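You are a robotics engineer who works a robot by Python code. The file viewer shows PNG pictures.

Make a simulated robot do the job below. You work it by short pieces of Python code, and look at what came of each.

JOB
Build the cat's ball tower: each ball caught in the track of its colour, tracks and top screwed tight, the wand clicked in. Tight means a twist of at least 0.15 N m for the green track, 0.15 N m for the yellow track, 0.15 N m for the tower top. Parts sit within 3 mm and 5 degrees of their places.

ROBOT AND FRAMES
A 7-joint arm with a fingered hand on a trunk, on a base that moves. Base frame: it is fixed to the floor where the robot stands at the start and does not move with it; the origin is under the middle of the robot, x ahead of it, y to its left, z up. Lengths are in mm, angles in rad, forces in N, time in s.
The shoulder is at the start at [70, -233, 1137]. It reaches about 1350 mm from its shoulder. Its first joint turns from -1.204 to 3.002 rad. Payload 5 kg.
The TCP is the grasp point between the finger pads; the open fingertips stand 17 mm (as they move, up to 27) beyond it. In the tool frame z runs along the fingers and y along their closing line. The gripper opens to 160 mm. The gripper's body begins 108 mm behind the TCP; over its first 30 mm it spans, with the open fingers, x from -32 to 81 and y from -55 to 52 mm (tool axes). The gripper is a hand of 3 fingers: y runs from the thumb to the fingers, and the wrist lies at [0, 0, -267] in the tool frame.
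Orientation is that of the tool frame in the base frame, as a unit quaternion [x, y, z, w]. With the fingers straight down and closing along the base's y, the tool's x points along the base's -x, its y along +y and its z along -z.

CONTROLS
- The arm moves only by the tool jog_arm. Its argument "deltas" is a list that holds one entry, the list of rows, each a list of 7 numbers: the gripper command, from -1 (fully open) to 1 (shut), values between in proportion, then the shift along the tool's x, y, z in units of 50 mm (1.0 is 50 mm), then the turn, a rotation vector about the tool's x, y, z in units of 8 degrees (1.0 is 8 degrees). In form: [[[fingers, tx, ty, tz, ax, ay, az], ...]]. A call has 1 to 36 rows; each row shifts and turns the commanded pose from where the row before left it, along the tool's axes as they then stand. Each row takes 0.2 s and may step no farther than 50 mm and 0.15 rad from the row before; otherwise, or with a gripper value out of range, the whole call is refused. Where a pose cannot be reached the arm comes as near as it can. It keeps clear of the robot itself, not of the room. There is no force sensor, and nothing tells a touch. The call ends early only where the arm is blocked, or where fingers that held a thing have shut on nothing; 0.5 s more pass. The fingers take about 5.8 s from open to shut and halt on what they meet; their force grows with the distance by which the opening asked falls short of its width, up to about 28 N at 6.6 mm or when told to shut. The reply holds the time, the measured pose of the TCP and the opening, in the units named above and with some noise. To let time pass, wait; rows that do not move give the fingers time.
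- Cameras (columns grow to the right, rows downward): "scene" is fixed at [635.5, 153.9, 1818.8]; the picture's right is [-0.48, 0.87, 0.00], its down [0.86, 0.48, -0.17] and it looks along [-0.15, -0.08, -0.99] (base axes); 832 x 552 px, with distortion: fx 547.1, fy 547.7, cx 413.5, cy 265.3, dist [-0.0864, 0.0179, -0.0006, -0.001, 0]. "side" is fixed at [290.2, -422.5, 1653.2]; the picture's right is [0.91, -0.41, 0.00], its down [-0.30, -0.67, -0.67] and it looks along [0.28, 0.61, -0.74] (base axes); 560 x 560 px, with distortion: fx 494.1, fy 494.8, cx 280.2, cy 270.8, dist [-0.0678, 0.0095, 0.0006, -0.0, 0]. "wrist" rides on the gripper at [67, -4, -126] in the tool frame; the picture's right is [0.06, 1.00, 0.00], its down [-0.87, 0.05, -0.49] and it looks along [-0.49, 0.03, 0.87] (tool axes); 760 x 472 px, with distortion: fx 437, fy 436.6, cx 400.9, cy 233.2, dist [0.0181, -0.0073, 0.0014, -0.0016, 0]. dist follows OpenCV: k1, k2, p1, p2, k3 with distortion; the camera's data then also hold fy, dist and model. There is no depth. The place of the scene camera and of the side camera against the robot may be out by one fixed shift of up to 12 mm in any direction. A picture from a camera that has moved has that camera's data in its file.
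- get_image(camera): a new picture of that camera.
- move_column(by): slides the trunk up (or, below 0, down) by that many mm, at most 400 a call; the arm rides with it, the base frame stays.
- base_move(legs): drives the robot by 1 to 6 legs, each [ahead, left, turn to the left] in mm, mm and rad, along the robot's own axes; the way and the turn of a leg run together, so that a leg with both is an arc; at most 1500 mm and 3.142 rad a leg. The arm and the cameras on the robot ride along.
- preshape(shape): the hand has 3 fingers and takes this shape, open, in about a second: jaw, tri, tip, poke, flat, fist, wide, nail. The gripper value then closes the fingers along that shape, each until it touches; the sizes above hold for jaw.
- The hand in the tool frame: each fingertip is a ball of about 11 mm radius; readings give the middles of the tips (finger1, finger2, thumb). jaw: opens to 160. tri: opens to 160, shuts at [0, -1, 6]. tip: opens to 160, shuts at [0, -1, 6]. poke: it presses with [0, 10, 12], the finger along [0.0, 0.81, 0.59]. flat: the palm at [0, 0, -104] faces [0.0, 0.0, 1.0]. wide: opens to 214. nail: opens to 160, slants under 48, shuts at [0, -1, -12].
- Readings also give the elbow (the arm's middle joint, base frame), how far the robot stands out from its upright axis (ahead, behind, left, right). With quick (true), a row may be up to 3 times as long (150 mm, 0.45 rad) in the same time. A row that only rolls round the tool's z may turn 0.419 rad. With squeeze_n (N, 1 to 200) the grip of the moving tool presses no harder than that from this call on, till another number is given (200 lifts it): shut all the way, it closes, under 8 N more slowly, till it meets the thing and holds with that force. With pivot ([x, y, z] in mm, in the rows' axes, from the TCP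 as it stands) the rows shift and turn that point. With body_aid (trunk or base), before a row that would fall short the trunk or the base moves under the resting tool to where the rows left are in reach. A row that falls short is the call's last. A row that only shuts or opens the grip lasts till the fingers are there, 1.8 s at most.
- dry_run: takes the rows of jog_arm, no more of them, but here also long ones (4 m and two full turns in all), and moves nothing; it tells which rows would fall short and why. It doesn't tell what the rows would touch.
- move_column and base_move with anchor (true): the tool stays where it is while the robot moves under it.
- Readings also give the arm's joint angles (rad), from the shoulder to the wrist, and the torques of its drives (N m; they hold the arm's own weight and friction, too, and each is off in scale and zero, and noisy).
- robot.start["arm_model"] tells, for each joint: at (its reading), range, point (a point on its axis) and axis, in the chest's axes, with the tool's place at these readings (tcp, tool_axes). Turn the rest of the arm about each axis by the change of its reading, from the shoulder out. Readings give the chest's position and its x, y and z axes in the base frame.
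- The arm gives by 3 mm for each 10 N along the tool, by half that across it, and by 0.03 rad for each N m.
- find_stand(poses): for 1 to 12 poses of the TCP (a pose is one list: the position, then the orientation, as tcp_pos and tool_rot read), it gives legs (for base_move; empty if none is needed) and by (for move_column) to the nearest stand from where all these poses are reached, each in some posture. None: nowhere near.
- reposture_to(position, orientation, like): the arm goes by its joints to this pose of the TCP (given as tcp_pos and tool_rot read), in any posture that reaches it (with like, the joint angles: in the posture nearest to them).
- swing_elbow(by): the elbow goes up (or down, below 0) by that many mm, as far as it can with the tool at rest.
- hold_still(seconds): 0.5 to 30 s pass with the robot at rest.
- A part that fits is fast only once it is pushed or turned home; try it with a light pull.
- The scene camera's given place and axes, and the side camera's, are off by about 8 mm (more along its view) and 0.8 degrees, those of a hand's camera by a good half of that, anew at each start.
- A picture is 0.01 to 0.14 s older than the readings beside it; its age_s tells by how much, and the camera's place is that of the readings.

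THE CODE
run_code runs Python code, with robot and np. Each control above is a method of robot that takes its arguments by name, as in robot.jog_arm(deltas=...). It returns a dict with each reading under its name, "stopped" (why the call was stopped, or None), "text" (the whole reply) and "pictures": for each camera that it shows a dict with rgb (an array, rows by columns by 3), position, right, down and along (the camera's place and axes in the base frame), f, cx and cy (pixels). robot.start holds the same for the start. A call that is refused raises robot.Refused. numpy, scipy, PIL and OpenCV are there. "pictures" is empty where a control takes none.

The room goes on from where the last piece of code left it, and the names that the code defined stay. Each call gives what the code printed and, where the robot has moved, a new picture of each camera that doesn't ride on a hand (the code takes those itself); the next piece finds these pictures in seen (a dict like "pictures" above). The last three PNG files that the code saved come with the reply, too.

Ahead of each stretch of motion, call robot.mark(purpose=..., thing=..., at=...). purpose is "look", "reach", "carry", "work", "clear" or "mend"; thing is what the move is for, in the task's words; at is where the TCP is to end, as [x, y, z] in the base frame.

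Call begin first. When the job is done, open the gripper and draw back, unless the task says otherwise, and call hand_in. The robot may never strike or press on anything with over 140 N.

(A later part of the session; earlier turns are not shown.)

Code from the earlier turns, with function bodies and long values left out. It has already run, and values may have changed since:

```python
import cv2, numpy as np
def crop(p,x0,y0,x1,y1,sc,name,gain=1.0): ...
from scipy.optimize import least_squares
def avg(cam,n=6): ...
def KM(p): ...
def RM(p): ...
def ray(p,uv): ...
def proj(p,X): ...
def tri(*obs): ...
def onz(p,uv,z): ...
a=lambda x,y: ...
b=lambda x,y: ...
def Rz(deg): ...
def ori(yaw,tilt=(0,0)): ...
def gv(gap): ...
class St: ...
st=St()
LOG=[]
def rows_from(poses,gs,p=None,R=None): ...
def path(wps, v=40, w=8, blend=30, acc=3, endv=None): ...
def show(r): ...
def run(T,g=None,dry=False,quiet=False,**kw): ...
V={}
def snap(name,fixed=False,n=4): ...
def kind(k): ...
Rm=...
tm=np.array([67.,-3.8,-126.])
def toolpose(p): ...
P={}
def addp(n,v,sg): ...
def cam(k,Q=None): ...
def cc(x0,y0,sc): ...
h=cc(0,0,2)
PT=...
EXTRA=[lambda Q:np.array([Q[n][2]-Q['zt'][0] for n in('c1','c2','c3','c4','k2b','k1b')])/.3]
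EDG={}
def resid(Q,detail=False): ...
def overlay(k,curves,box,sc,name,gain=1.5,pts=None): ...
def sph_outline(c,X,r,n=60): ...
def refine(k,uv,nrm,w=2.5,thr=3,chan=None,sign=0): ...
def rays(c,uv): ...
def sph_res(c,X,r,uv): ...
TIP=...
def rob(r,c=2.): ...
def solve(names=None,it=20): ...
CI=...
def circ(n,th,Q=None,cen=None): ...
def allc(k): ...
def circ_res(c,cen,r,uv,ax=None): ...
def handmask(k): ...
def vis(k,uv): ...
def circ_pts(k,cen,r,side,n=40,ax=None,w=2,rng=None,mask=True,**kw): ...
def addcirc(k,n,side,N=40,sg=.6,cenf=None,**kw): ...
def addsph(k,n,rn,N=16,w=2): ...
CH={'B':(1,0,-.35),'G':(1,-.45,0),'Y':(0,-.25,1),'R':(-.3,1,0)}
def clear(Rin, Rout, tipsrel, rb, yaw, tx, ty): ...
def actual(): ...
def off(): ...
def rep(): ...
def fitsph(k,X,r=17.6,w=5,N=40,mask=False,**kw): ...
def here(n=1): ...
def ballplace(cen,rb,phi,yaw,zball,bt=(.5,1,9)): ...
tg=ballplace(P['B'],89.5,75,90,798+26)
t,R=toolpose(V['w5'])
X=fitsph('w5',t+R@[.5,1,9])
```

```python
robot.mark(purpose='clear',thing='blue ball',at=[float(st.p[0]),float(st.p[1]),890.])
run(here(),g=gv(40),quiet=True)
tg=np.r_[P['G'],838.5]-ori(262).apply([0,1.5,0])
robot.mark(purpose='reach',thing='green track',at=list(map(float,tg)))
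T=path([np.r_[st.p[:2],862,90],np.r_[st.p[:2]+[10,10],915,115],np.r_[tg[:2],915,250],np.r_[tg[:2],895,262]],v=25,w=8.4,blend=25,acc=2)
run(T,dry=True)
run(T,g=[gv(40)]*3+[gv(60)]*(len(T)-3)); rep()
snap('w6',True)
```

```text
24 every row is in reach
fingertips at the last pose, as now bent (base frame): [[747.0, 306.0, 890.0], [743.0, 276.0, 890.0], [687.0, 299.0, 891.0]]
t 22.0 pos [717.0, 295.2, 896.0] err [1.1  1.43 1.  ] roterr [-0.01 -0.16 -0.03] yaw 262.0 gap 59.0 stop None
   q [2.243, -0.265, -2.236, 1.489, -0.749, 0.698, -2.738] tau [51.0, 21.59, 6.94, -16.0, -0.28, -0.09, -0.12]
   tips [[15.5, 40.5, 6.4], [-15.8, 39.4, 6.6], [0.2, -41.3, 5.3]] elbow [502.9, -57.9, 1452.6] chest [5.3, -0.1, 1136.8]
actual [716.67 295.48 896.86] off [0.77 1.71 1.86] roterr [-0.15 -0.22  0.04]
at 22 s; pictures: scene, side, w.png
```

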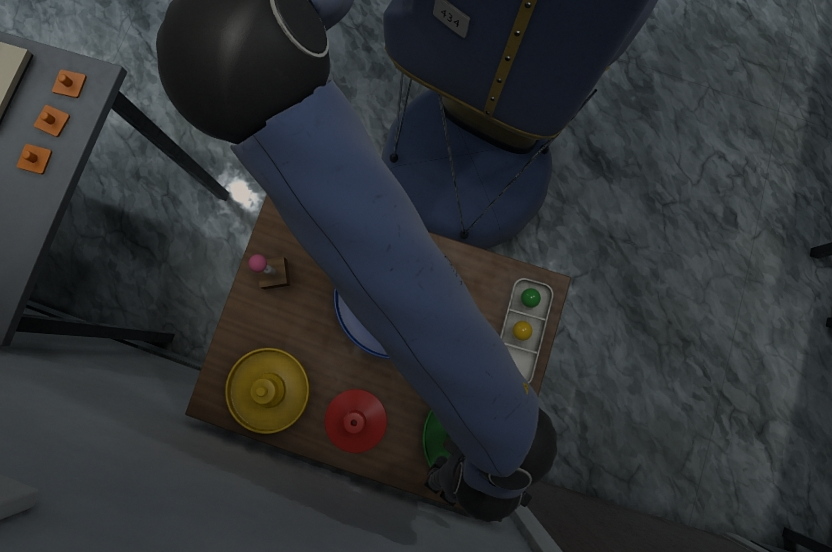

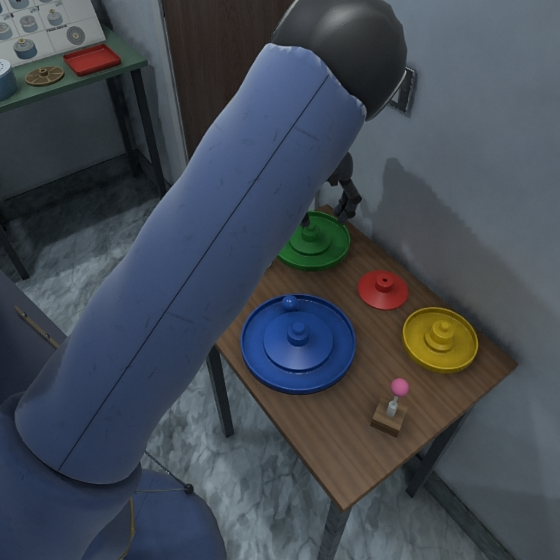

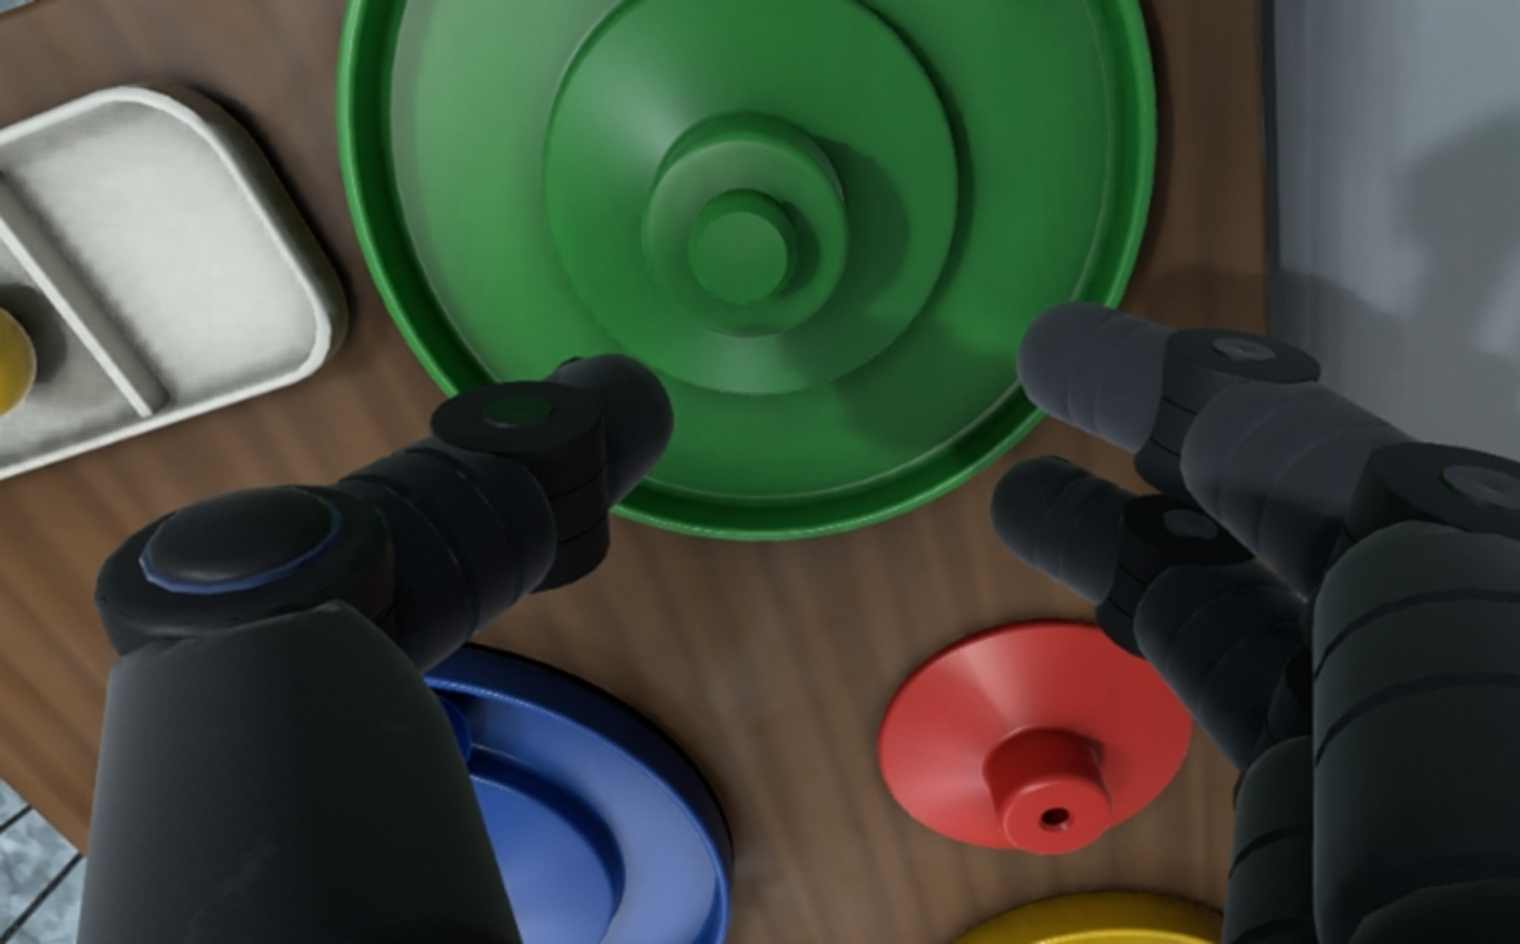

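```python
print(T); print(LOG[-2][1]['text']); print(LOG[-1][1]['text'])
im=np.hstack([V['D0']['rgb'][190:330,240:420],V['w6_side']['rgb'][190:330,240:420]]); crop(im,0,0,360,140,5,'a.png',1.4)
im=np.hstack([V['w5_scene']['rgb'][260:530,380:580],V['w6_scene']['rgb'][260:530,380:580]]); crop(im,0,0,400,270,4,'b.png',1.8)
print(onz(cam('w6'),h(738,258),856.5),onz(cam('w6'),h(1054,818),834.3),P['Rd'])
```

```text
[[571.97 157.84 841.11  90.     0.     0.  ]
 [572.4  158.28 857.3   91.08   0.     0.  ]
 [575.37 161.25 879.78  98.52   0.     0.  ]
 [578.84 164.69 896.7  106.69   0.     0.  ]
 [583.98 169.65 907.3  114.86   0.     0.  ]
 [590.55 175.89 912.84 123.04   0.     0.  ]
 [598.08 182.99 914.9  131.21   0.     0.  ]
 [606.16 190.59 915.   139.39   0.     0.  ]
 [614.27 198.22 915.   147.56   0.     0.  ]
 [622.38 205.84 915.   155.74   0.     0.  ]
 [630.49 213.47 915.   163.91   0.     0.  ]
 [638.6  221.09 915.   172.08   0.     0.  ]
 [646.71 228.72 915.   180.26   0.     0.  ]
 [654.82 236.34 915.   188.43   0.     0.  ]
 [662.93 243.97 915.   196.61   0.     0.  ]
 [671.04 251.59 915.   204.78   0.     0.  ]
 [679.15 259.21 915.   212.95   0.     0.  ]
 [687.26 266.84 915.   221.13   0.     0.  ]
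 [695.37 274.46 915.   229.3    0.     0.  ]
 [703.3  281.92 914.7  237.48   0.     0.  ]
 [710.38 288.57 912.96 245.65   0.     0.  ]
 [715.45 293.34 907.86 253.83   0.     0.  ]
 [715.9  293.77 899.54 259.28   0.     0.  ]
 [715.9  293.77 895.   262.     0.     0.  ]]
time: 15.3
tcp_pos: [570.7, 157.9, 835.1]
tool_rot: [-0.705, 0.709, -0.001, -0.001]
finger_gap: 41.1
shape: jaw
fingertips: [[15.2, 32.3, 6.5], [-15.1, 29.8, 7.0], [-0.4, -30.7, 4.3]]
joint angles: [2.222, -0.035, -2.147, 2.007, -0.785, 0.367, 0.429]
joint torques: [45.55, 11.15, 10.09, -12.56, 0.88, -1.28, -0.22]
elbow: [526.6, -180.5, 1461.0]
joints allow a turn about the tool's z of: [2.618, -2.967]
trunk travel left (down, up): [-527.0, 413.0]
robot x, y, heading: [-0.6, -0.0, 0.008]
stands out: [654.0, 280.0, 280.0, 314.0]
chest position: [4.2, -1.6, 1136.0]
chest axes: [[1.0, -0.0001, -0.0036], [0.0001, 1.0, 0.0016], [0.0036, -0.0016, 1.0]]
time: 22.0
tcp_pos: [717.0, 295.2, 896.0]
tool_rot: [0.755, 0.656, 0.001, 0.001]
finger_gap: 59.0
shape: jaw
fingertips: [[15.5, 40.5, 6.4], [-15.8, 39.4, 6.6], [0.2, -41.3, 5.3]]
joint angles: [2.243, -0.265, -2.236, 1.489, -0.749, 0.698, -2.738]
joint torques: [51.0, 21.59, 6.94, -16.0, -0.28, -0.09, -0.12]
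elbow: [502.9, -57.9, 1452.6]
joints allow a turn about the tool's z of: [5.934, -0.349]
trunk travel left (down, up): [-527.0, 413.0]
robot x, y, heading: [-0.6, -0.0, 0.008]
stands out: [801.0, 280.0, 385.0, 318.0]
chest position: [5.3, -0.1, 1136.8]
chest axes: [[1.0, 0.0, -0.0045], [0.0, 1.0, 0.0001], [0.0045, -0.0001, 1.0]]
[698.87 318.56 856.5 ] [778.69 115.77 834.3 ] [779.31 116.86]
at 22 s; pictures: a.png, b.png
```

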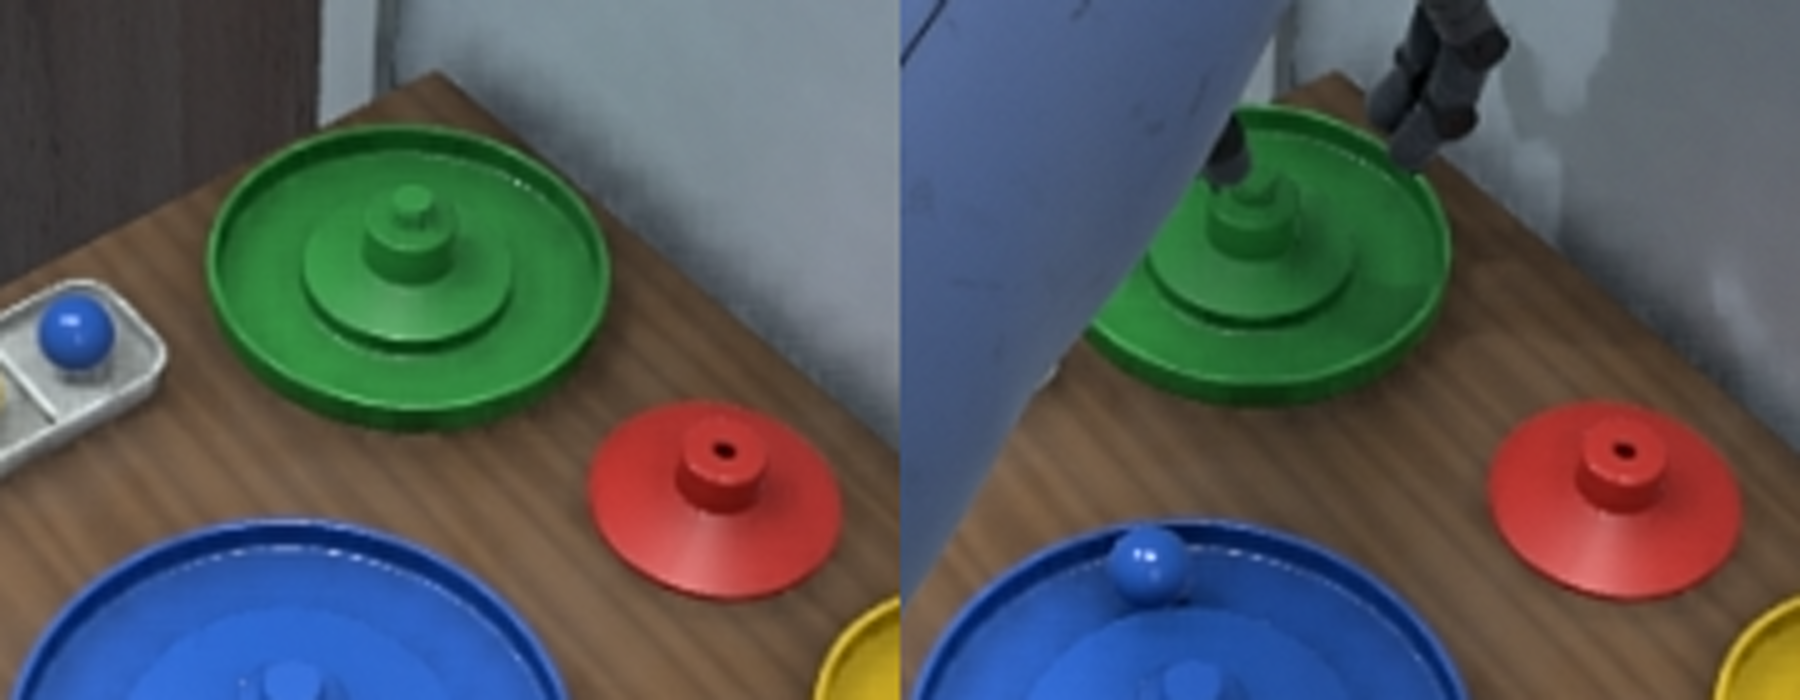

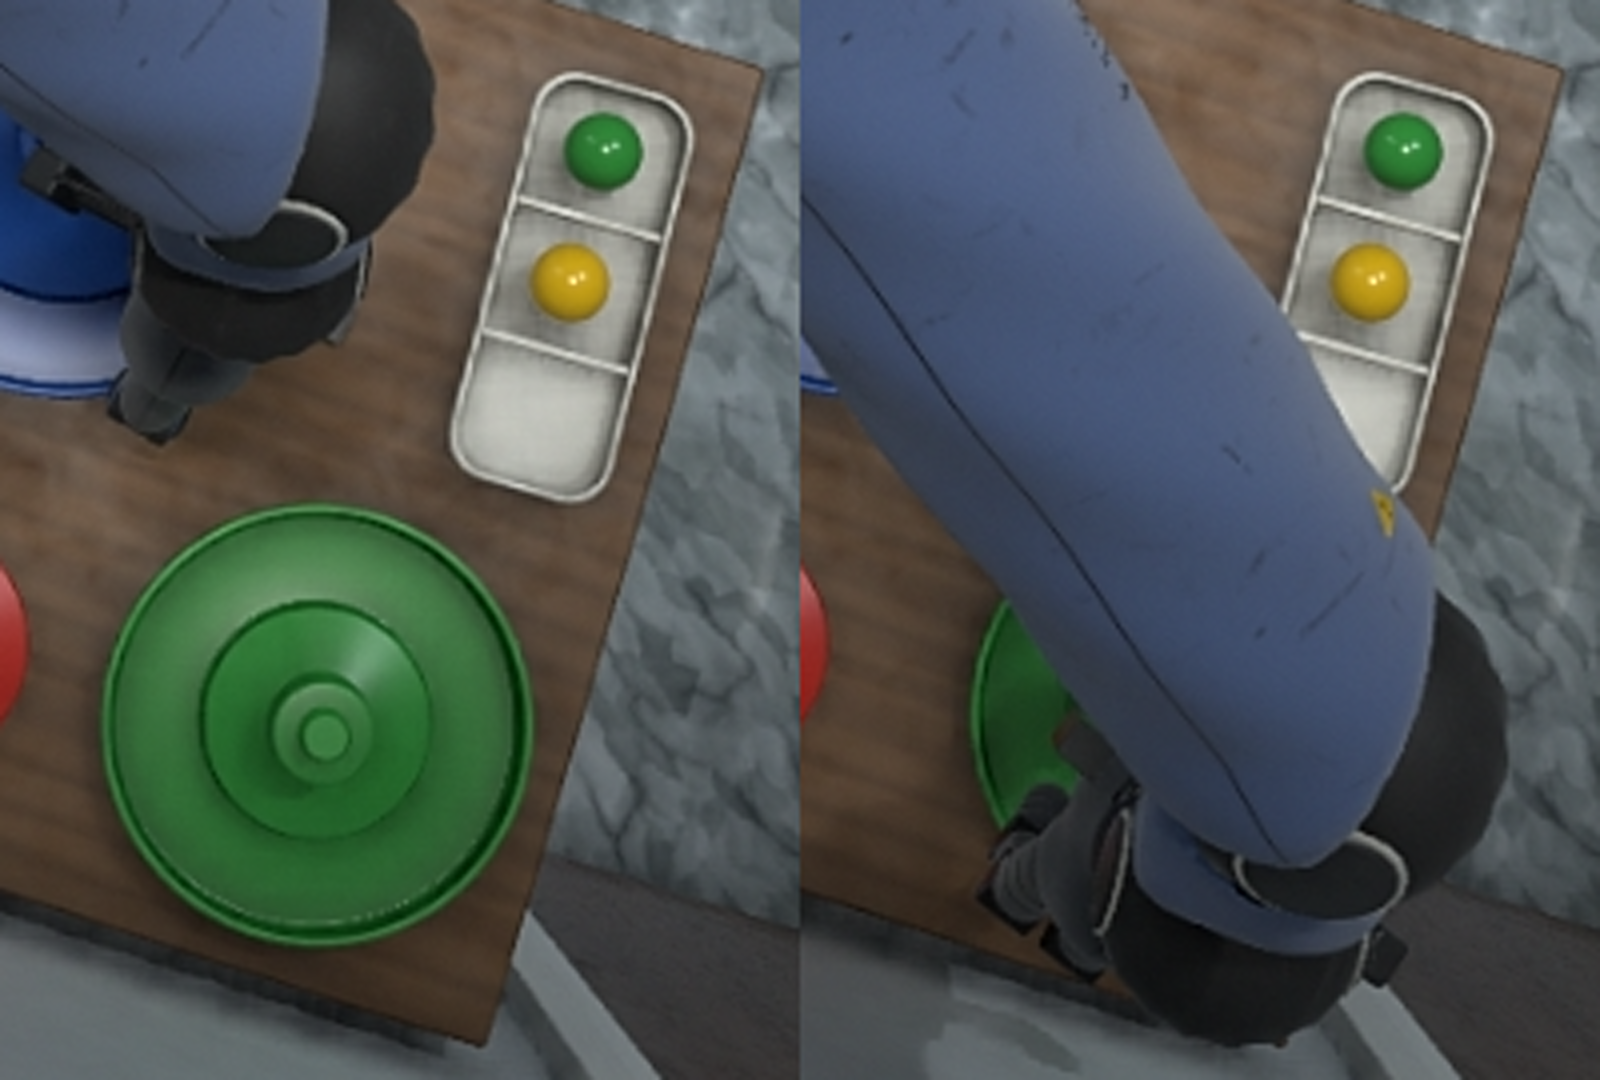

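```python
def cam(k,Q=None):
    Q=Q or P; p=V[k]; e=Q[kind(k)]
    if 'RM' not in p: p['RM']=RM(p)
    R=p['RM'].T; Rn=R@cv2.Rodrigues(np.radians(e[3:]))[0]; pos=p['position']+R@e[:3]
    if 'v_'+k in Q:
        d=Q['v_'+k]; D=cv2.Rodrigues(np.radians(d[3:]))[0]; t=p['position']-R@Rm.T@tm; pos=t+d[:3]+D@(pos-t); Rn=D@Rn
    q=dict(p); q['position']=pos; q['right'],q['down'],q['along']=Rn.T; return q
def tpose(k,Q=None):
    Q=Q or P; t,R=toolpose(V[k])
    if 'v_'+k in Q: d=Q['v_'+k]; return t+d[:3],cv2.Rodrigues(np.radians(d[3:]))[0]@R
    return t,R
def addview(k):
    t,R=toolpose(V[k]); d=(np.array(V[k]['r']['tcp_pos'])-t)/2
    addp('v_'+k,np.r_[d,0,0,0],np.array([.7,.7,.7,.08,.08,.08]))
for k in('w0','w1','w2','w3','w5','w6'): addview(k)
for (k,i) in TIP:
    n='tip%s%d'%(k,i); f=np.array(V[k]['r']['fingertips'][i])
    def fn(c,Q,uv,k=k,f=f,i=i,n=n):
        t,R=tpose(k,Q); return sph_res(c,t+R@f+Q[n],Q['rtip'][i//2],uv)
    EDG[n]=(k,fn)+EDG[n][2:]
addp('G2',[699,318.5],30); g2=lambda Q:np.r_[Q['G2'],Q['zt']]
PT['rhole']['w6']=h(1054,818)
EXTRA.append(lambda Q:np.r_[Q['rhole'][:2]-Q['Rd'],Q['bstud'][:2]-Q['B'],Q['gstud'][:2]-Q['G'],Q['ystud'][:2]-Q['Y'],Q['bstud'][2]-Q['zt']-Q['Bstud'][1],Q['ystud'][2]-Q['zt']-Q['Ystud'][1]]/.2)
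RC={'B':(1,0,-1),'G':(1,-1,0),'Y':(-.5,-.5,1),'R':(-1,1,0)}
for it,w_ in enumerate((5,2.5)):
    for k in('w6','w6_side'):
        addcirc(k,'Grim','far',cenf=g2,chan=RC['G'],sign=1,w=w_,thr=2,rng=None if k=='w6' else (-20,50),N=40 if k=='w6' else 10)
    addcirc('w6','Gstud','all',20,cenf=g2,sign=-1,thr=1,w=w_); addcirc('w6','Ghub','near',24,cenf=g2,sign=-1,w=w_,thr=1.5)
    addcirc('w6','Rrim','far',chan=RC['R'],sign=1,w=w_);addcirc('w6','Rbot','near',chan=CH['R'],sign=1,w=w_); addcirc('w6','Rhole','all',12,sign=1)
    addcirc('w5','Brim','far',60,chan=RC['B'],sign=1,w=w_); addcirc('w3','Grim','far',chan=RC['G'],sign=1,w=w_,thr=2);addcirc('w5','Grim','far',chan=RC['G'],sign=1,w=w_,thr=2)
    for k in('w3','w5'): addcirc(k,'Gbot','near',chan=CH['G'],sign=1,w=w_,thr=2)
    addsph('w3','bball','rball',w=w_);addsph('w3','yball','rball',w=w_)
    SD=solve(it=6)
for n in P:
    if n[:3]!='tip' and n[0] not in 'ck':print(n,P[n],SD[n])
print({k:(len(v),round(float(np.sqrt((v**2).mean())),2)) for k,v in resid(P,True).items() if k in EDG and np.sqrt((v**2).mean())>.8})
```

```text
wrist [-6.93  0.61 -9.05  0.14 -0.15  0.19] [0.28 0.26 0.38 0.08 0.07 0.07]
scene [-0.3   1.68 13.19  0.21  0.07 -0.42] [2.97 2.83 1.34 0.16 0.17 0.08]
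side [-1.47  8.67  5.4  -0.49 -0.07  0.28] [1.73 1.75 1.42 0.09 0.09 0.09]
bstud [547.5   71.07 857.07] [0.41 0.41 1.02]
gstud [717.12 293.91 856.23] [0.51 0.46 0.75]
ystud [809.58 -46.08 857.07] [0.63 0.53 0.88]
rhole [778.79 117.71 835.35] [0.49 0.45 0.72]
pink [ 623.93 -146.58  920.97] [0.5  0.52 0.59]
gball [432.74 286.5  821.95] [0.51 0.64 1.17]
yball [493.7  298.54 822.56] [0.4  0.46 0.87]
bball [554.22 311.07 822.34] [0.41 0.44 0.69]
d1 [530.71 271.81 812.26] [0.63 0.49 3.3 ]
d2 [516.71 338.78 812.92] [0.51 0.75 2.13]
zt [798.6] [0.8]
rtip [10.22 11.49] [0.11 0.14]
B [547.69  71.25] [0.37 0.37]
G [717.12 293.95] [0.48 0.43]
Y [809.6  -46.13] [0.6  0.51]
Rd [778.9  117.76] [0.47 0.42]
Wd [ 623.97 -146.86] [0.52 0.53]
Brim [115.21  18.77] [0.26 0.82]
Bcone [69.44 14.75] [1.05 2.48]
Bhub [19.82 41.9 ] [0.29 1.3 ]
Bhub0 [23.16 23.63] [0.3  1.32]
Bstud [11.04 58.53] [0.09 1.08]
Bbot [115.47   0.09] [0.44 1.2 ]
Bfl [110.   4.] [8. 8.]
Grim [95.04 18.94] [0.24 0.69]
Gcone [49.61 15.41] [0.54 1.13]
Ghub [20.42 44.08] [0.17 0.72]
Ghub0 [22.25 22.98] [0.39 0.91]
Gstud [ 9.2  58.91] [0.06 0.62]
Gbot [94.66  2.15] [0.3  0.77]
Yrim [75.2  19.25] [0.27 0.82]
Ycone [29.83 15.77] [0.59 1.19]
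Yhub [21.38 45.28] [0.42 0.92]
Yhub0 [22.24 22.98] [0.49 1.02]
Ystud [ 8.   58.47] [8.   0.87]
Ybot [76.  0.] [8. 8.]
Rrim [55.4  6.5] [0.18 0.67]
Rhub [17.77 34.73] [0.41 0.93]
Rhub0 [19.61 15.75] [0.44 0.99]
Rhole [ 4.28 36.18] [0.11 0.64]
Wtop [ 7.41 61.14] [0.15 0.85]
Wbot [ 7.42 30.77] [0.29 0.98]
rball [17.69] [0.06]
rpink [14.56] [0.07]
Rbot [54.7   2.29] [0.3 0.8]
v_w0 [ 0.05  0.46  1.14  0.06 -0.05  0.06] [0.58 0.6  0.57 0.07 0.07 0.07]
v_w1 [-0.67 -0.04 -0.41  0.08 -0.01  0.01] [0.36 0.4  0.41 0.06 0.06 0.05]
v_w2 [-0.11 -0.1   0.09  0.    0.01  0.02] [0.4  0.41 0.42 0.07 0.07 0.05]
v_w3 [ 1.14  1.26  0.3  -0.02 -0.03 -0.05] [0.41 0.39 0.43 0.08 0.08 0.07]
v_w5 [ 0.18 -0.72  0.59 -0.01  0.03 -0.01] [0.4  0.43 0.45 0.08 0.08 0.06]
v_w6 [ 0.4  -1.24 -0.99  0.07  0.08 -0.01] [0.47 0.56 0.43 0.07 0.06 0.08]
G2 [699.76 317.52] [0.48 0.51]
{'tipw00': (6, 0.88), 'tipw02': (6, 0.95), 'w1Rbot': (13, 1.01), 'w0Wtop': (9, 0.87), 'w2bball': (16, 1.06), 'D0gball': (13, 0.88), 'S0pink': (15, 1.14), 'D0pink': (16, 1.28), 'w1pink': (15, 0.94), 'w1bball': (5, 1.31), 'w2Ghub': (10, 1.26), 'w1Wbot': (8, 0.88), 'w0pink': (13, 0.85), 'w2Gbot': (8, 0.81), 'w6Gstud': (20, 1.32), 'w6Ghub': (5, 1.86), 'w6Rrim': (18, 1.15), 'w6Rbot': (11, 0.97), 'w3Gbot': (9, 1.2), 'w5Gbot': (8, 0.99), 'w3bball': (16, 1.4)}
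at 22 s; pictures: none, as the robot has not moved
```

```python
tg=np.r_[P['G2'],840.5]-ori(262).apply([0,1.0,0]); o=np.array([.8,.8,.7])
robot.mark(purpose='reach',thing='green track',at=list(map(float,tg)))
run(path([np.r_[(tg-o)[:2],882,262],np.r_[tg-o,262]],v=20,blend=10,acc=2),g=gv(60)); rep()
snap('w7'); addview('w7')
def partc(k,pre,cen,names=('rim','cone','hub','hub0','stud','bot','hole')):
    return [proj(cam(k),circ(pre+n,np.arange(0,360,3 if P[pre+n][0]>25 else 10),cen=cen)) for n in names if pre+n in CI]
overlay('w7',partc('w7','G',g2(P)),(0,0,760,472),2,'w.png')
```

```text
t 23.7 pos [698.5, 317.9, 840.6] err [0.53 1.04 0.8 ] roterr [-0.01 -0.16 -0.03] yaw 262.0 gap 59.0 stop None
   q [2.178, -0.311, -2.241, 1.485, -0.737, 0.632, -2.698] tau [50.83, 21.17, 7.29, -15.45, -0.25, -0.26, -0.11]
   tips [[15.5, 40.5, 6.4], [-15.8, 39.4, 6.6], [0.2, -41.3, 5.3]] elbow [515.0, -33.8, 1418.1] chest [5.3, -0.0, 1136.8]
actual [697.2  318.07 840.27] off [-0.77  1.21  0.47] roterr [-0.07 -0.18 -0.03]
at 24 s; pictures: scene, side, w.png
```

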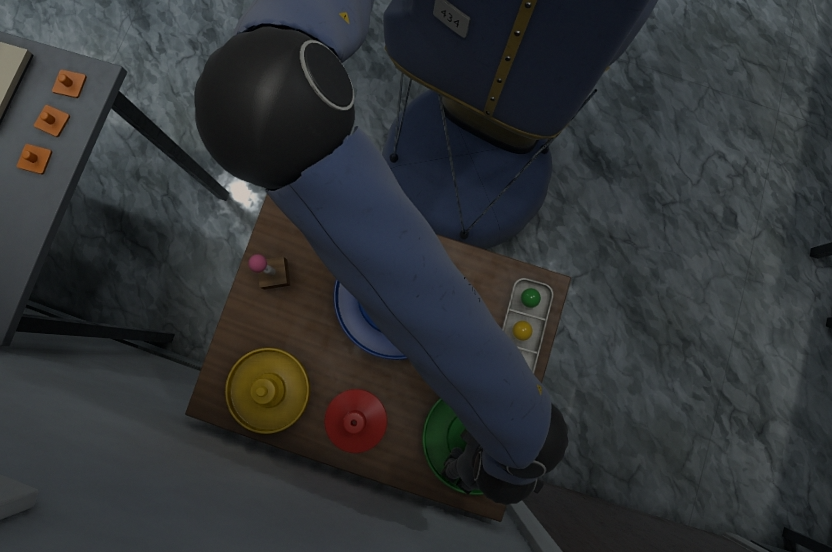

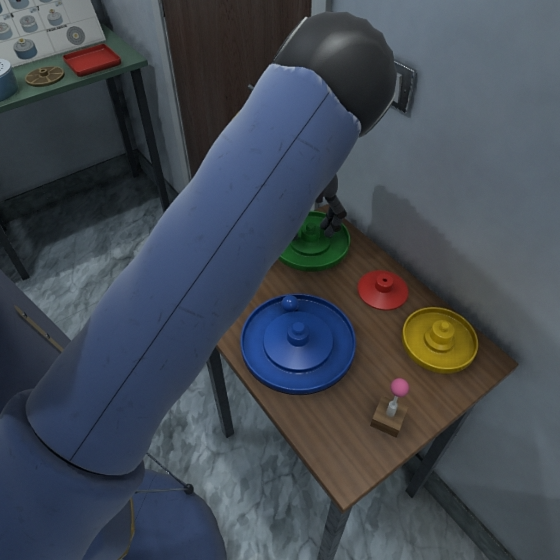

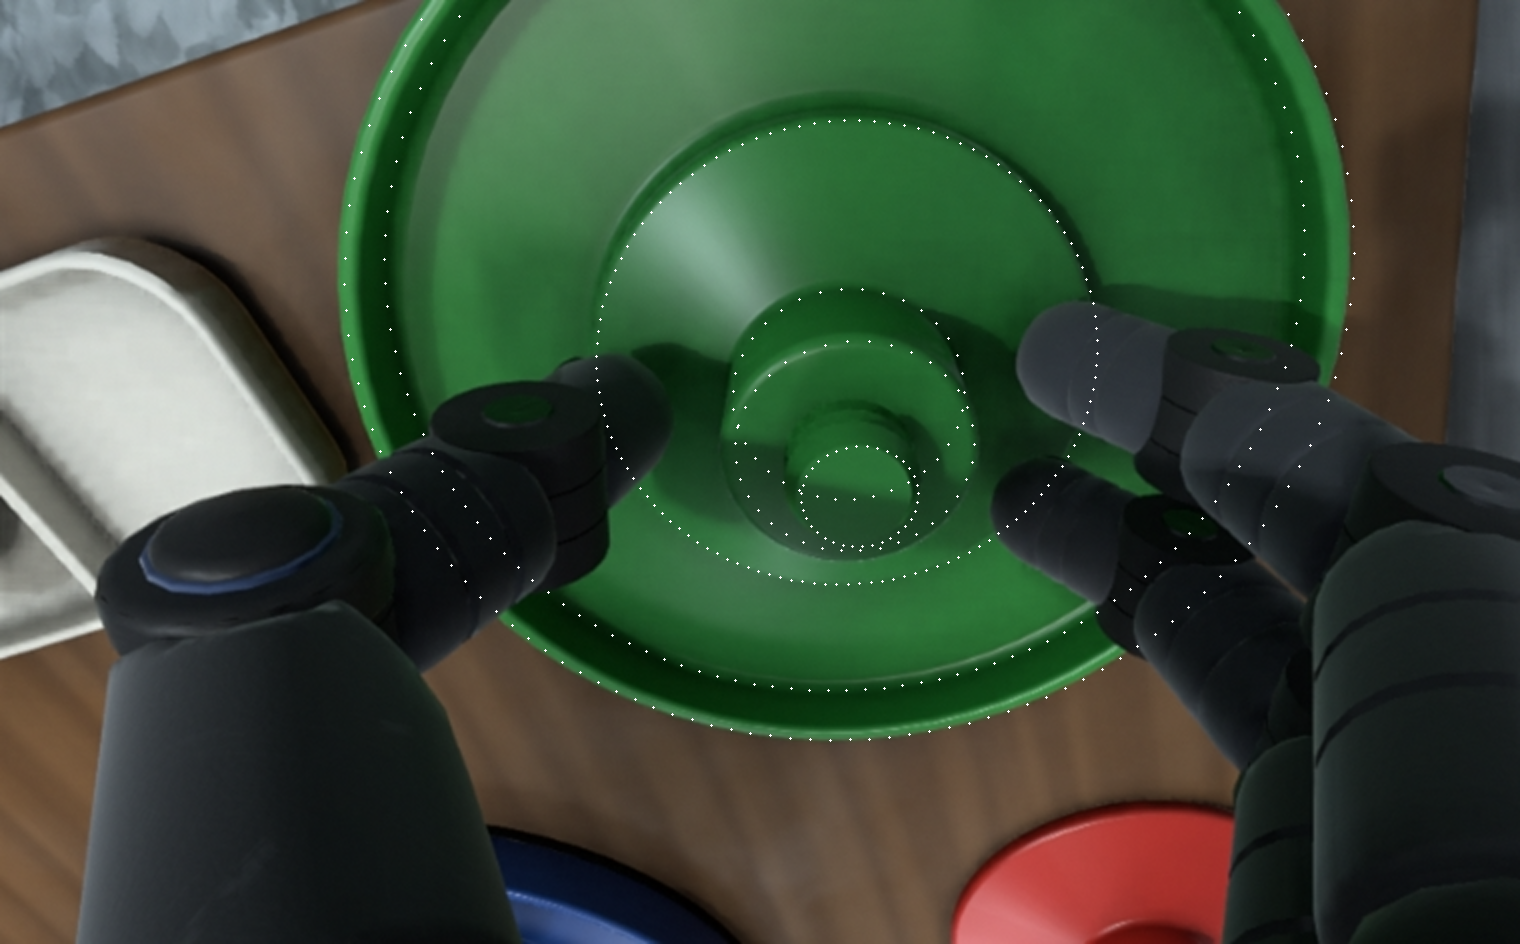

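```python
run(here(),g=1,squeeze_n=15); rep()
snap('w8'); addview('w8')
def fitpart(k,pre,cen,feats,tilt=True,ws=(5,3,2),ax=None,draw='w.png',zfix=False):
    c=cam(k); x=np.r_[cen,0,0] if ax is None else np.r_[cen,ax[:2]]; x0=x.copy()
    A=lambda x:np.r_[x[3:5],1]/np.linalg.norm(np.r_[x[3:5],1])
    for w in ws:
        E=[(P[pre+n],circ_pts(k,x[:3]+A(x)*P[pre+n][1],P[pre+n][0],side,N,ax=A(x),w=w,**kw)) for n,side,N,kw in feats]; E=[e for e in E if len(e[1])]
        f=lambda x:np.concatenate([rob(circ_res(c,x[:3]+A(x)*rz[1],rz[0],e,A(x))/.5,1) for rz,e in E]+[x[3:5]/(.2 if tilt else 1e-4),(x[2:3]-x0[2])/(.05 if zfix else 10)])
        s_=least_squares(f,x,x_scale=[1,1,1,.01,.01]); x=s_.x
    t,R=tpose(k) if kind(k)=='wrist' else (np.zeros(3),np.eye(3))
    print(k,pre,'bottom',x[:3],'tilt deg',np.degrees(x[3:5]),'in tool',R.T@(x[:3]-t),'n',[len(e[1]) for e in E],'rms %.2f'%np.sqrt((s_.fun**2).mean()))
    if draw:
        cur=[]
        for rz,e in E:
            th=np.radians(np.arange(0,360,4)); v=np.c_[np.cos(th),np.sin(th),0*th]; v-=np.outer(v@A(x),A(x)); cur.append(proj(c,x[:3]+A(x)*rz[1]+rz[0]*v))
        if kind(k)=='wrist': overlay(k,cur,(0,0,760,472),2,draw,pts=[e for _,e in E])
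        else:
            u=proj(c,x[:3])[0].astype(int); overlay(k,cur,(u[0]-80,u[1]-80,u[0]+80,u[1]+80),6,draw,pts=[e for _,e in E])
    return x
FG=[('rim','far',72,dict(chan=RC['G'],sign=1,thr=2)),('cone','near',36,dict(sign=-1,thr=1.5)),('hub0','near',30,dict(sign=1,thr=1.5)),('stud','near',24,dict(sign=-1,thr=1))]
fitpart('w7','G',g2(P),FG); fitpart('w8','G',g2(P),FG)
```

```text
t 25.6 pos [698.5, 318.0, 840.4] err [0.53 1.14 0.6 ] roterr [-0.01 -0.16 -0.03] yaw 262.0 gap 34.8 stop None
   q [2.178, -0.311, -2.241, 1.487, -0.737, 0.63, -2.697] tau [52.05, 22.17, 7.39, -15.07, -0.27, -0.28, -0.13]
   tips [[16.1, 27.9, 7.2], [-15.2, 28.4, 5.8], [-0.7, -28.1, 5.6]] elbow [515.0, -33.8, 1418.1] chest [5.4, 0.1, 1136.8]
actual [697.34 318.15 840.02] off [-0.63  1.28  0.22] roterr [-0.04 -0.24 -0.03]
w7 G bottom [698.77 317.98 798.82] tilt deg [ 0.09 -0.03] in tool [ 0.16  0.77 41.62] n [37, 4, 4, 10] rms 0.40
w8 G bottom [699.89 317.57 798.94] tilt deg [ 0.09 -0.03] in tool [-0.22  1.84 41.28] n [37, 4, 4, 10] rms 0.54
at 26 s; pictures: scene, side, w.png
```

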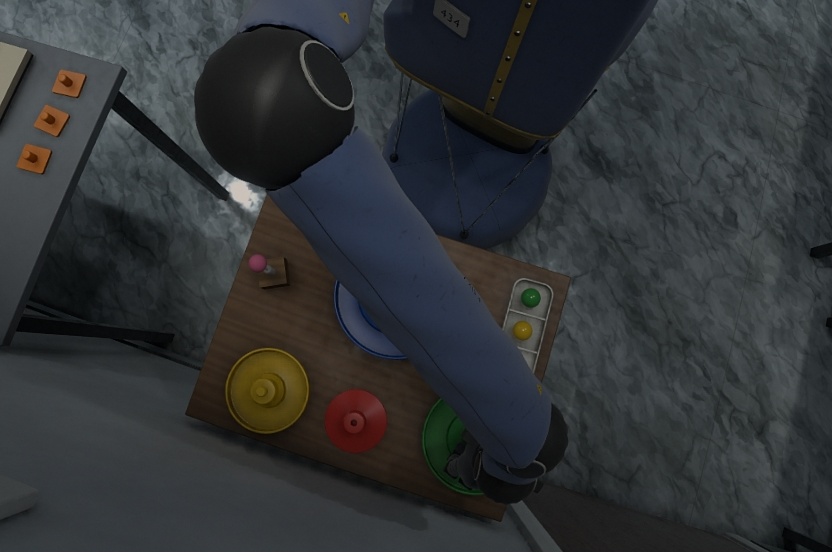

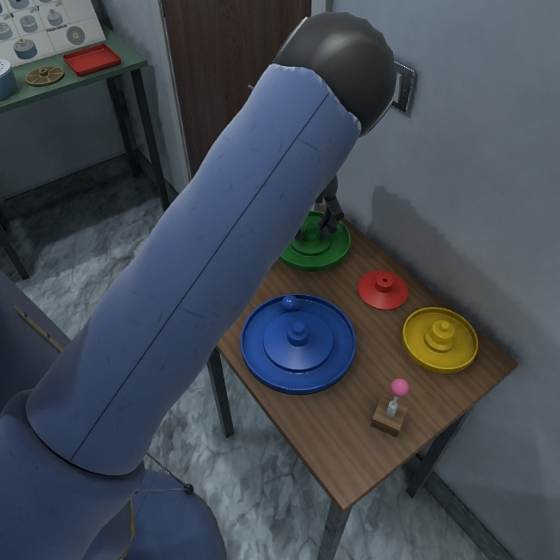

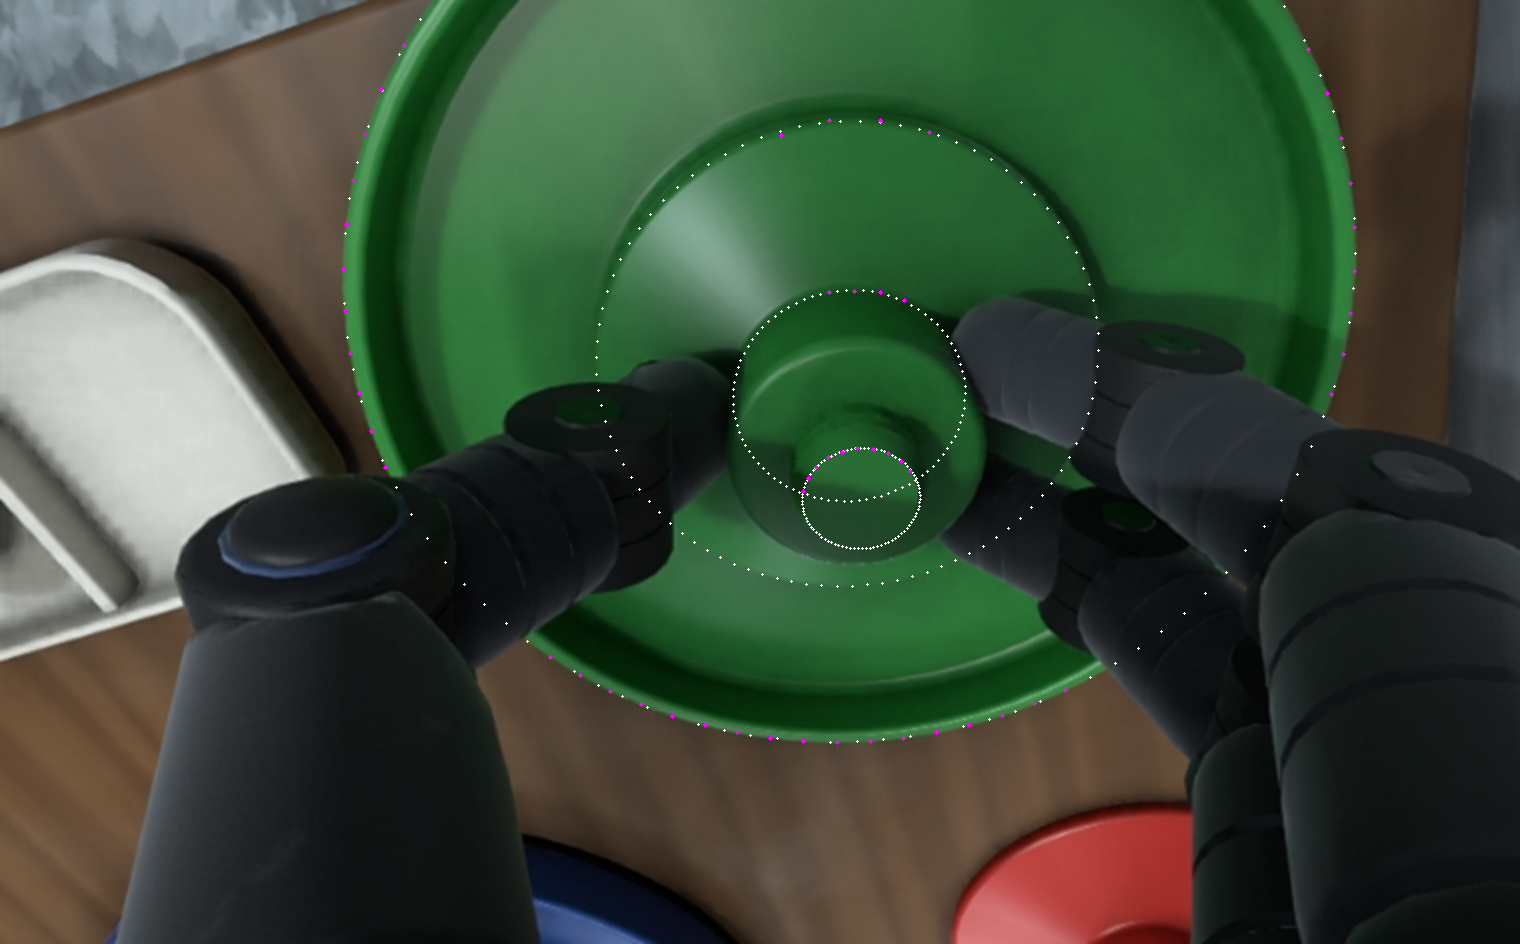

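```python
ht=np.array([-.2,1.8,41.3]); o=np.array([0,2.4,.3]); yw=268
tg=np.r_[P['B'],857.5+6]-ori(yw).apply(ht); print(tg)
robot.mark(purpose='carry',thing='green track',at=[float(tg[0]),float(tg[1]),892.])
run(path([np.r_[st.p[:2],925,262],np.r_[(tg-o)[:2],925,yw],np.r_[tg-o,yw]],v=28,blend=35),g=1); rep()
snap('w9',True); addview('w9'); t,R=tpose('w9')
x=fitpart('w9','G',t+R@ht,FG)
```

```text
[545.9   71.51 904.8 ]
t 30.1 pos [545.1, 70.9, 904.4] err [-0.8   1.79 -0.1 ] roterr [-0.16 -0.16 -0.27] yaw 268.0 gap 34.1 stop None
   q [2.403, 0.105, -2.196, 2.178, -0.717, 0.426, -2.683] tau [42.88, 8.68, 8.09, -11.68, -0.38, -0.15, -0.09]
   tips [[16.1, 27.9, 7.2], [-15.2, 28.4, 5.8], [-0.7, -28.1, 5.6]] elbow [462.9, -261.0, 1536.2] chest [4.2, -1.6, 1135.6]
actual [545.93  71.08 904.74] off [0.03 1.97 0.24] roterr [-0.29 -0.05 -0.12]
w9 G bottom [547.17  70.25 863.24] tilt deg [0.98 0.71] in tool [-0.47  1.64 41.33] n [38, 3, 5, 10] rms 0.50
at 30 s; pictures: scene, side, w.png
```

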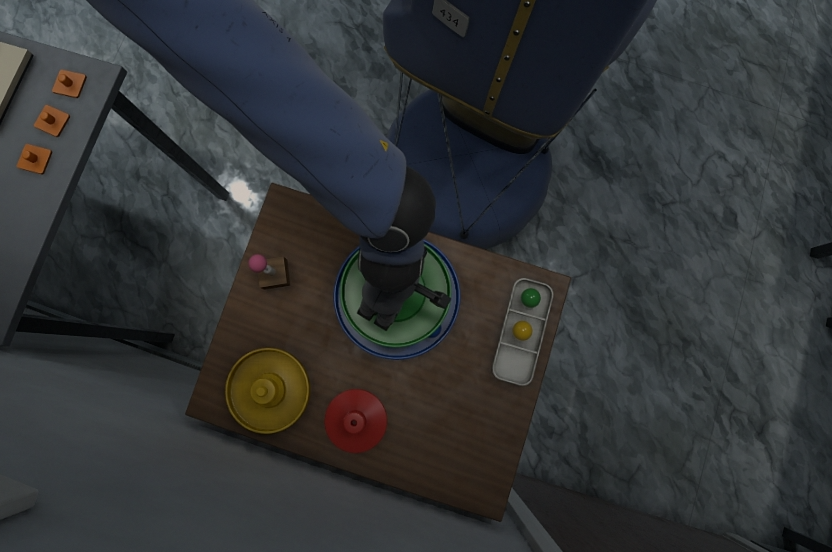

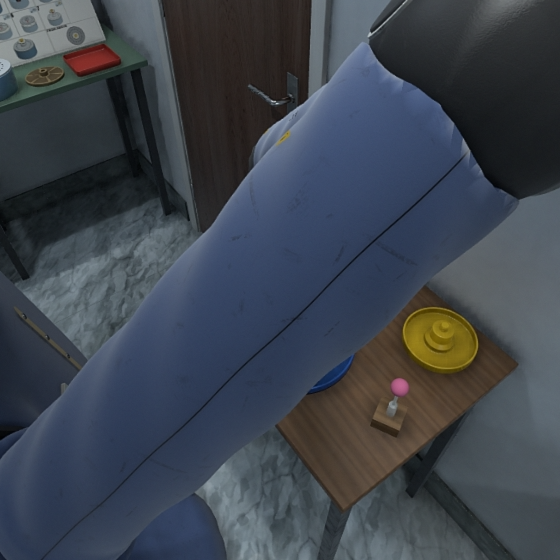

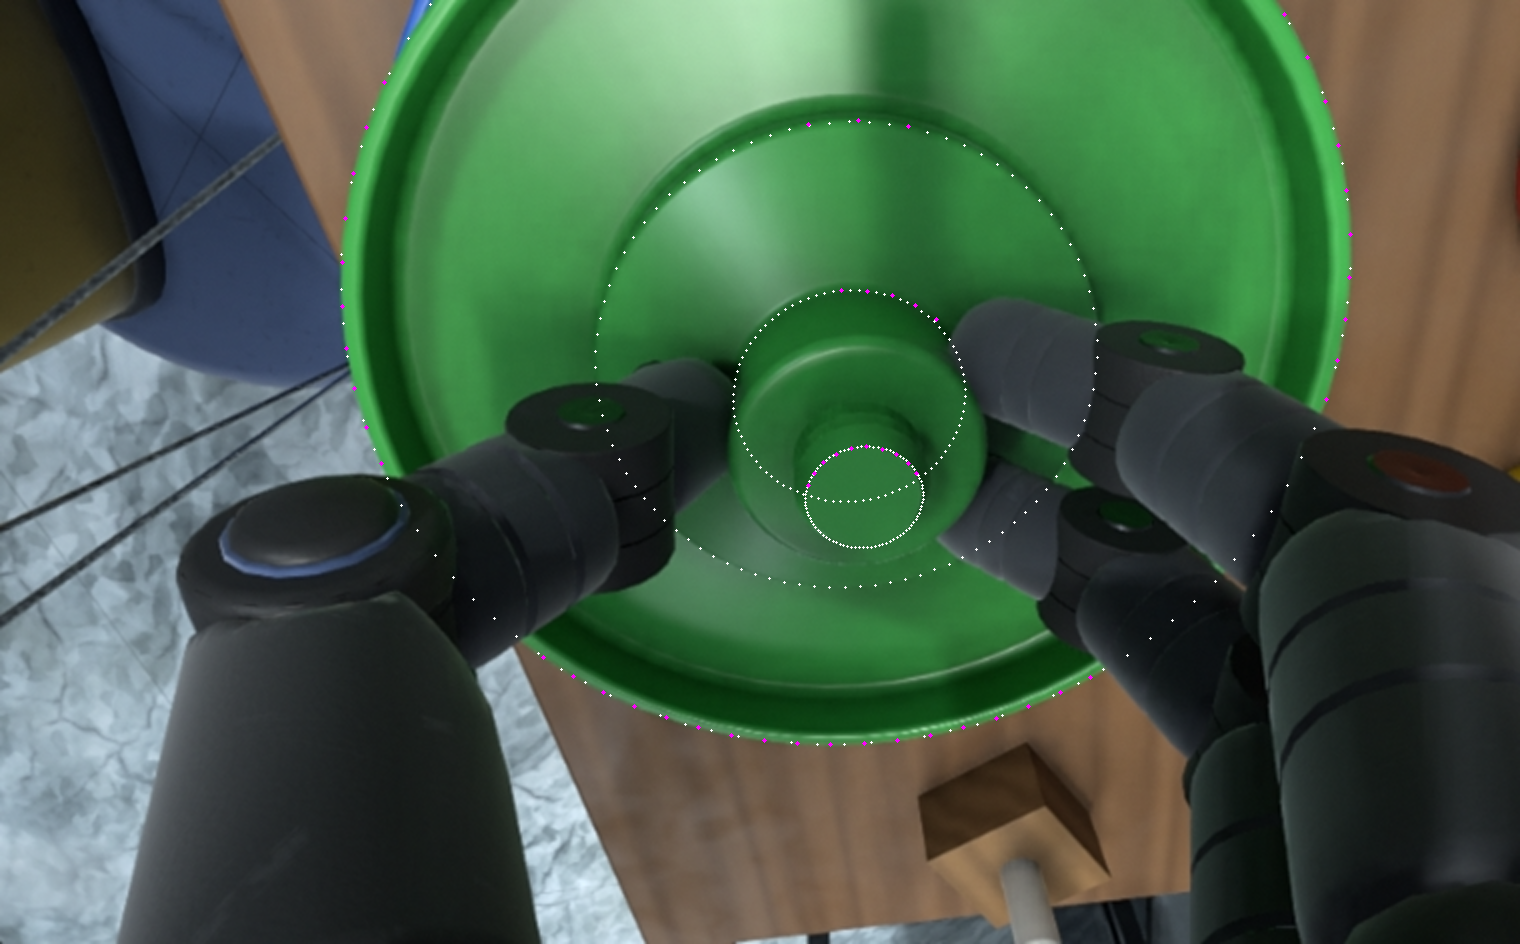

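```python
def rimf(c,**kw): return [('rim','far',90,dict(chan=RC[c],sign=1,thr=2,**kw))]
xb=fitpart('w9_scene','B',np.r_[P['B'],P['zt']],rimf('B'),tilt=False,zfix=True,ws=(2,2),draw='a.png')
fitpart('S0','B',np.r_[P['B'],P['zt']],rimf('B'),tilt=False,zfix=True,ws=(2,2),draw=None)
xg=fitpart('w9_scene','G',x[:3],[('rim','all',90,dict(chan=(0,-1,1),sign=1,thr=3))],tilt=False,zfix=True,ws=(2,2),draw='b.png')
xg=fitpart('w9_scene','G',x[:3],[('rim','all',90,dict(chan=(0,-1,.55),sign=1,thr=3))],tilt=False,zfix=True,ws=(2,2),draw='b.png')
for n,u in dict(k2b=(918,797),k2=(928,861),k3=(1045,806),k4=(1110,875)).items(): print(n,onz(cam('w9'),h(*u),P[n][2])-P[n])
```

```text
w9_scene B bottom [547.56  71.12 798.6 ] tilt deg [0. 0.] in tool [547.56  71.12 798.6 ] n [57] rms 0.29
S0 B bottom [547.49  71.08 798.6 ] tilt deg [0. 0.] in tool [547.49  71.08 798.6 ] n [75] rms 0.18
w9_scene G bottom [547.65  71.14 863.25] tilt deg [0. 0.] in tool [547.65  71.14 863.25] n [52] rms 0.36
w9_scene G bottom [546.97  70.91 863.25] tilt deg [0. 0.] in tool [546.97  70.91 863.25] n [49] rms 0.74
k2b [-0.46 -2.19  0.  ]
k2 [ 0.21 -2.31  0.  ]
k3 [-0.08  0.33  0.  ]
k4 [-0.33  0.31  0.  ]
at 30 s; pictures: a.png, b.png
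```

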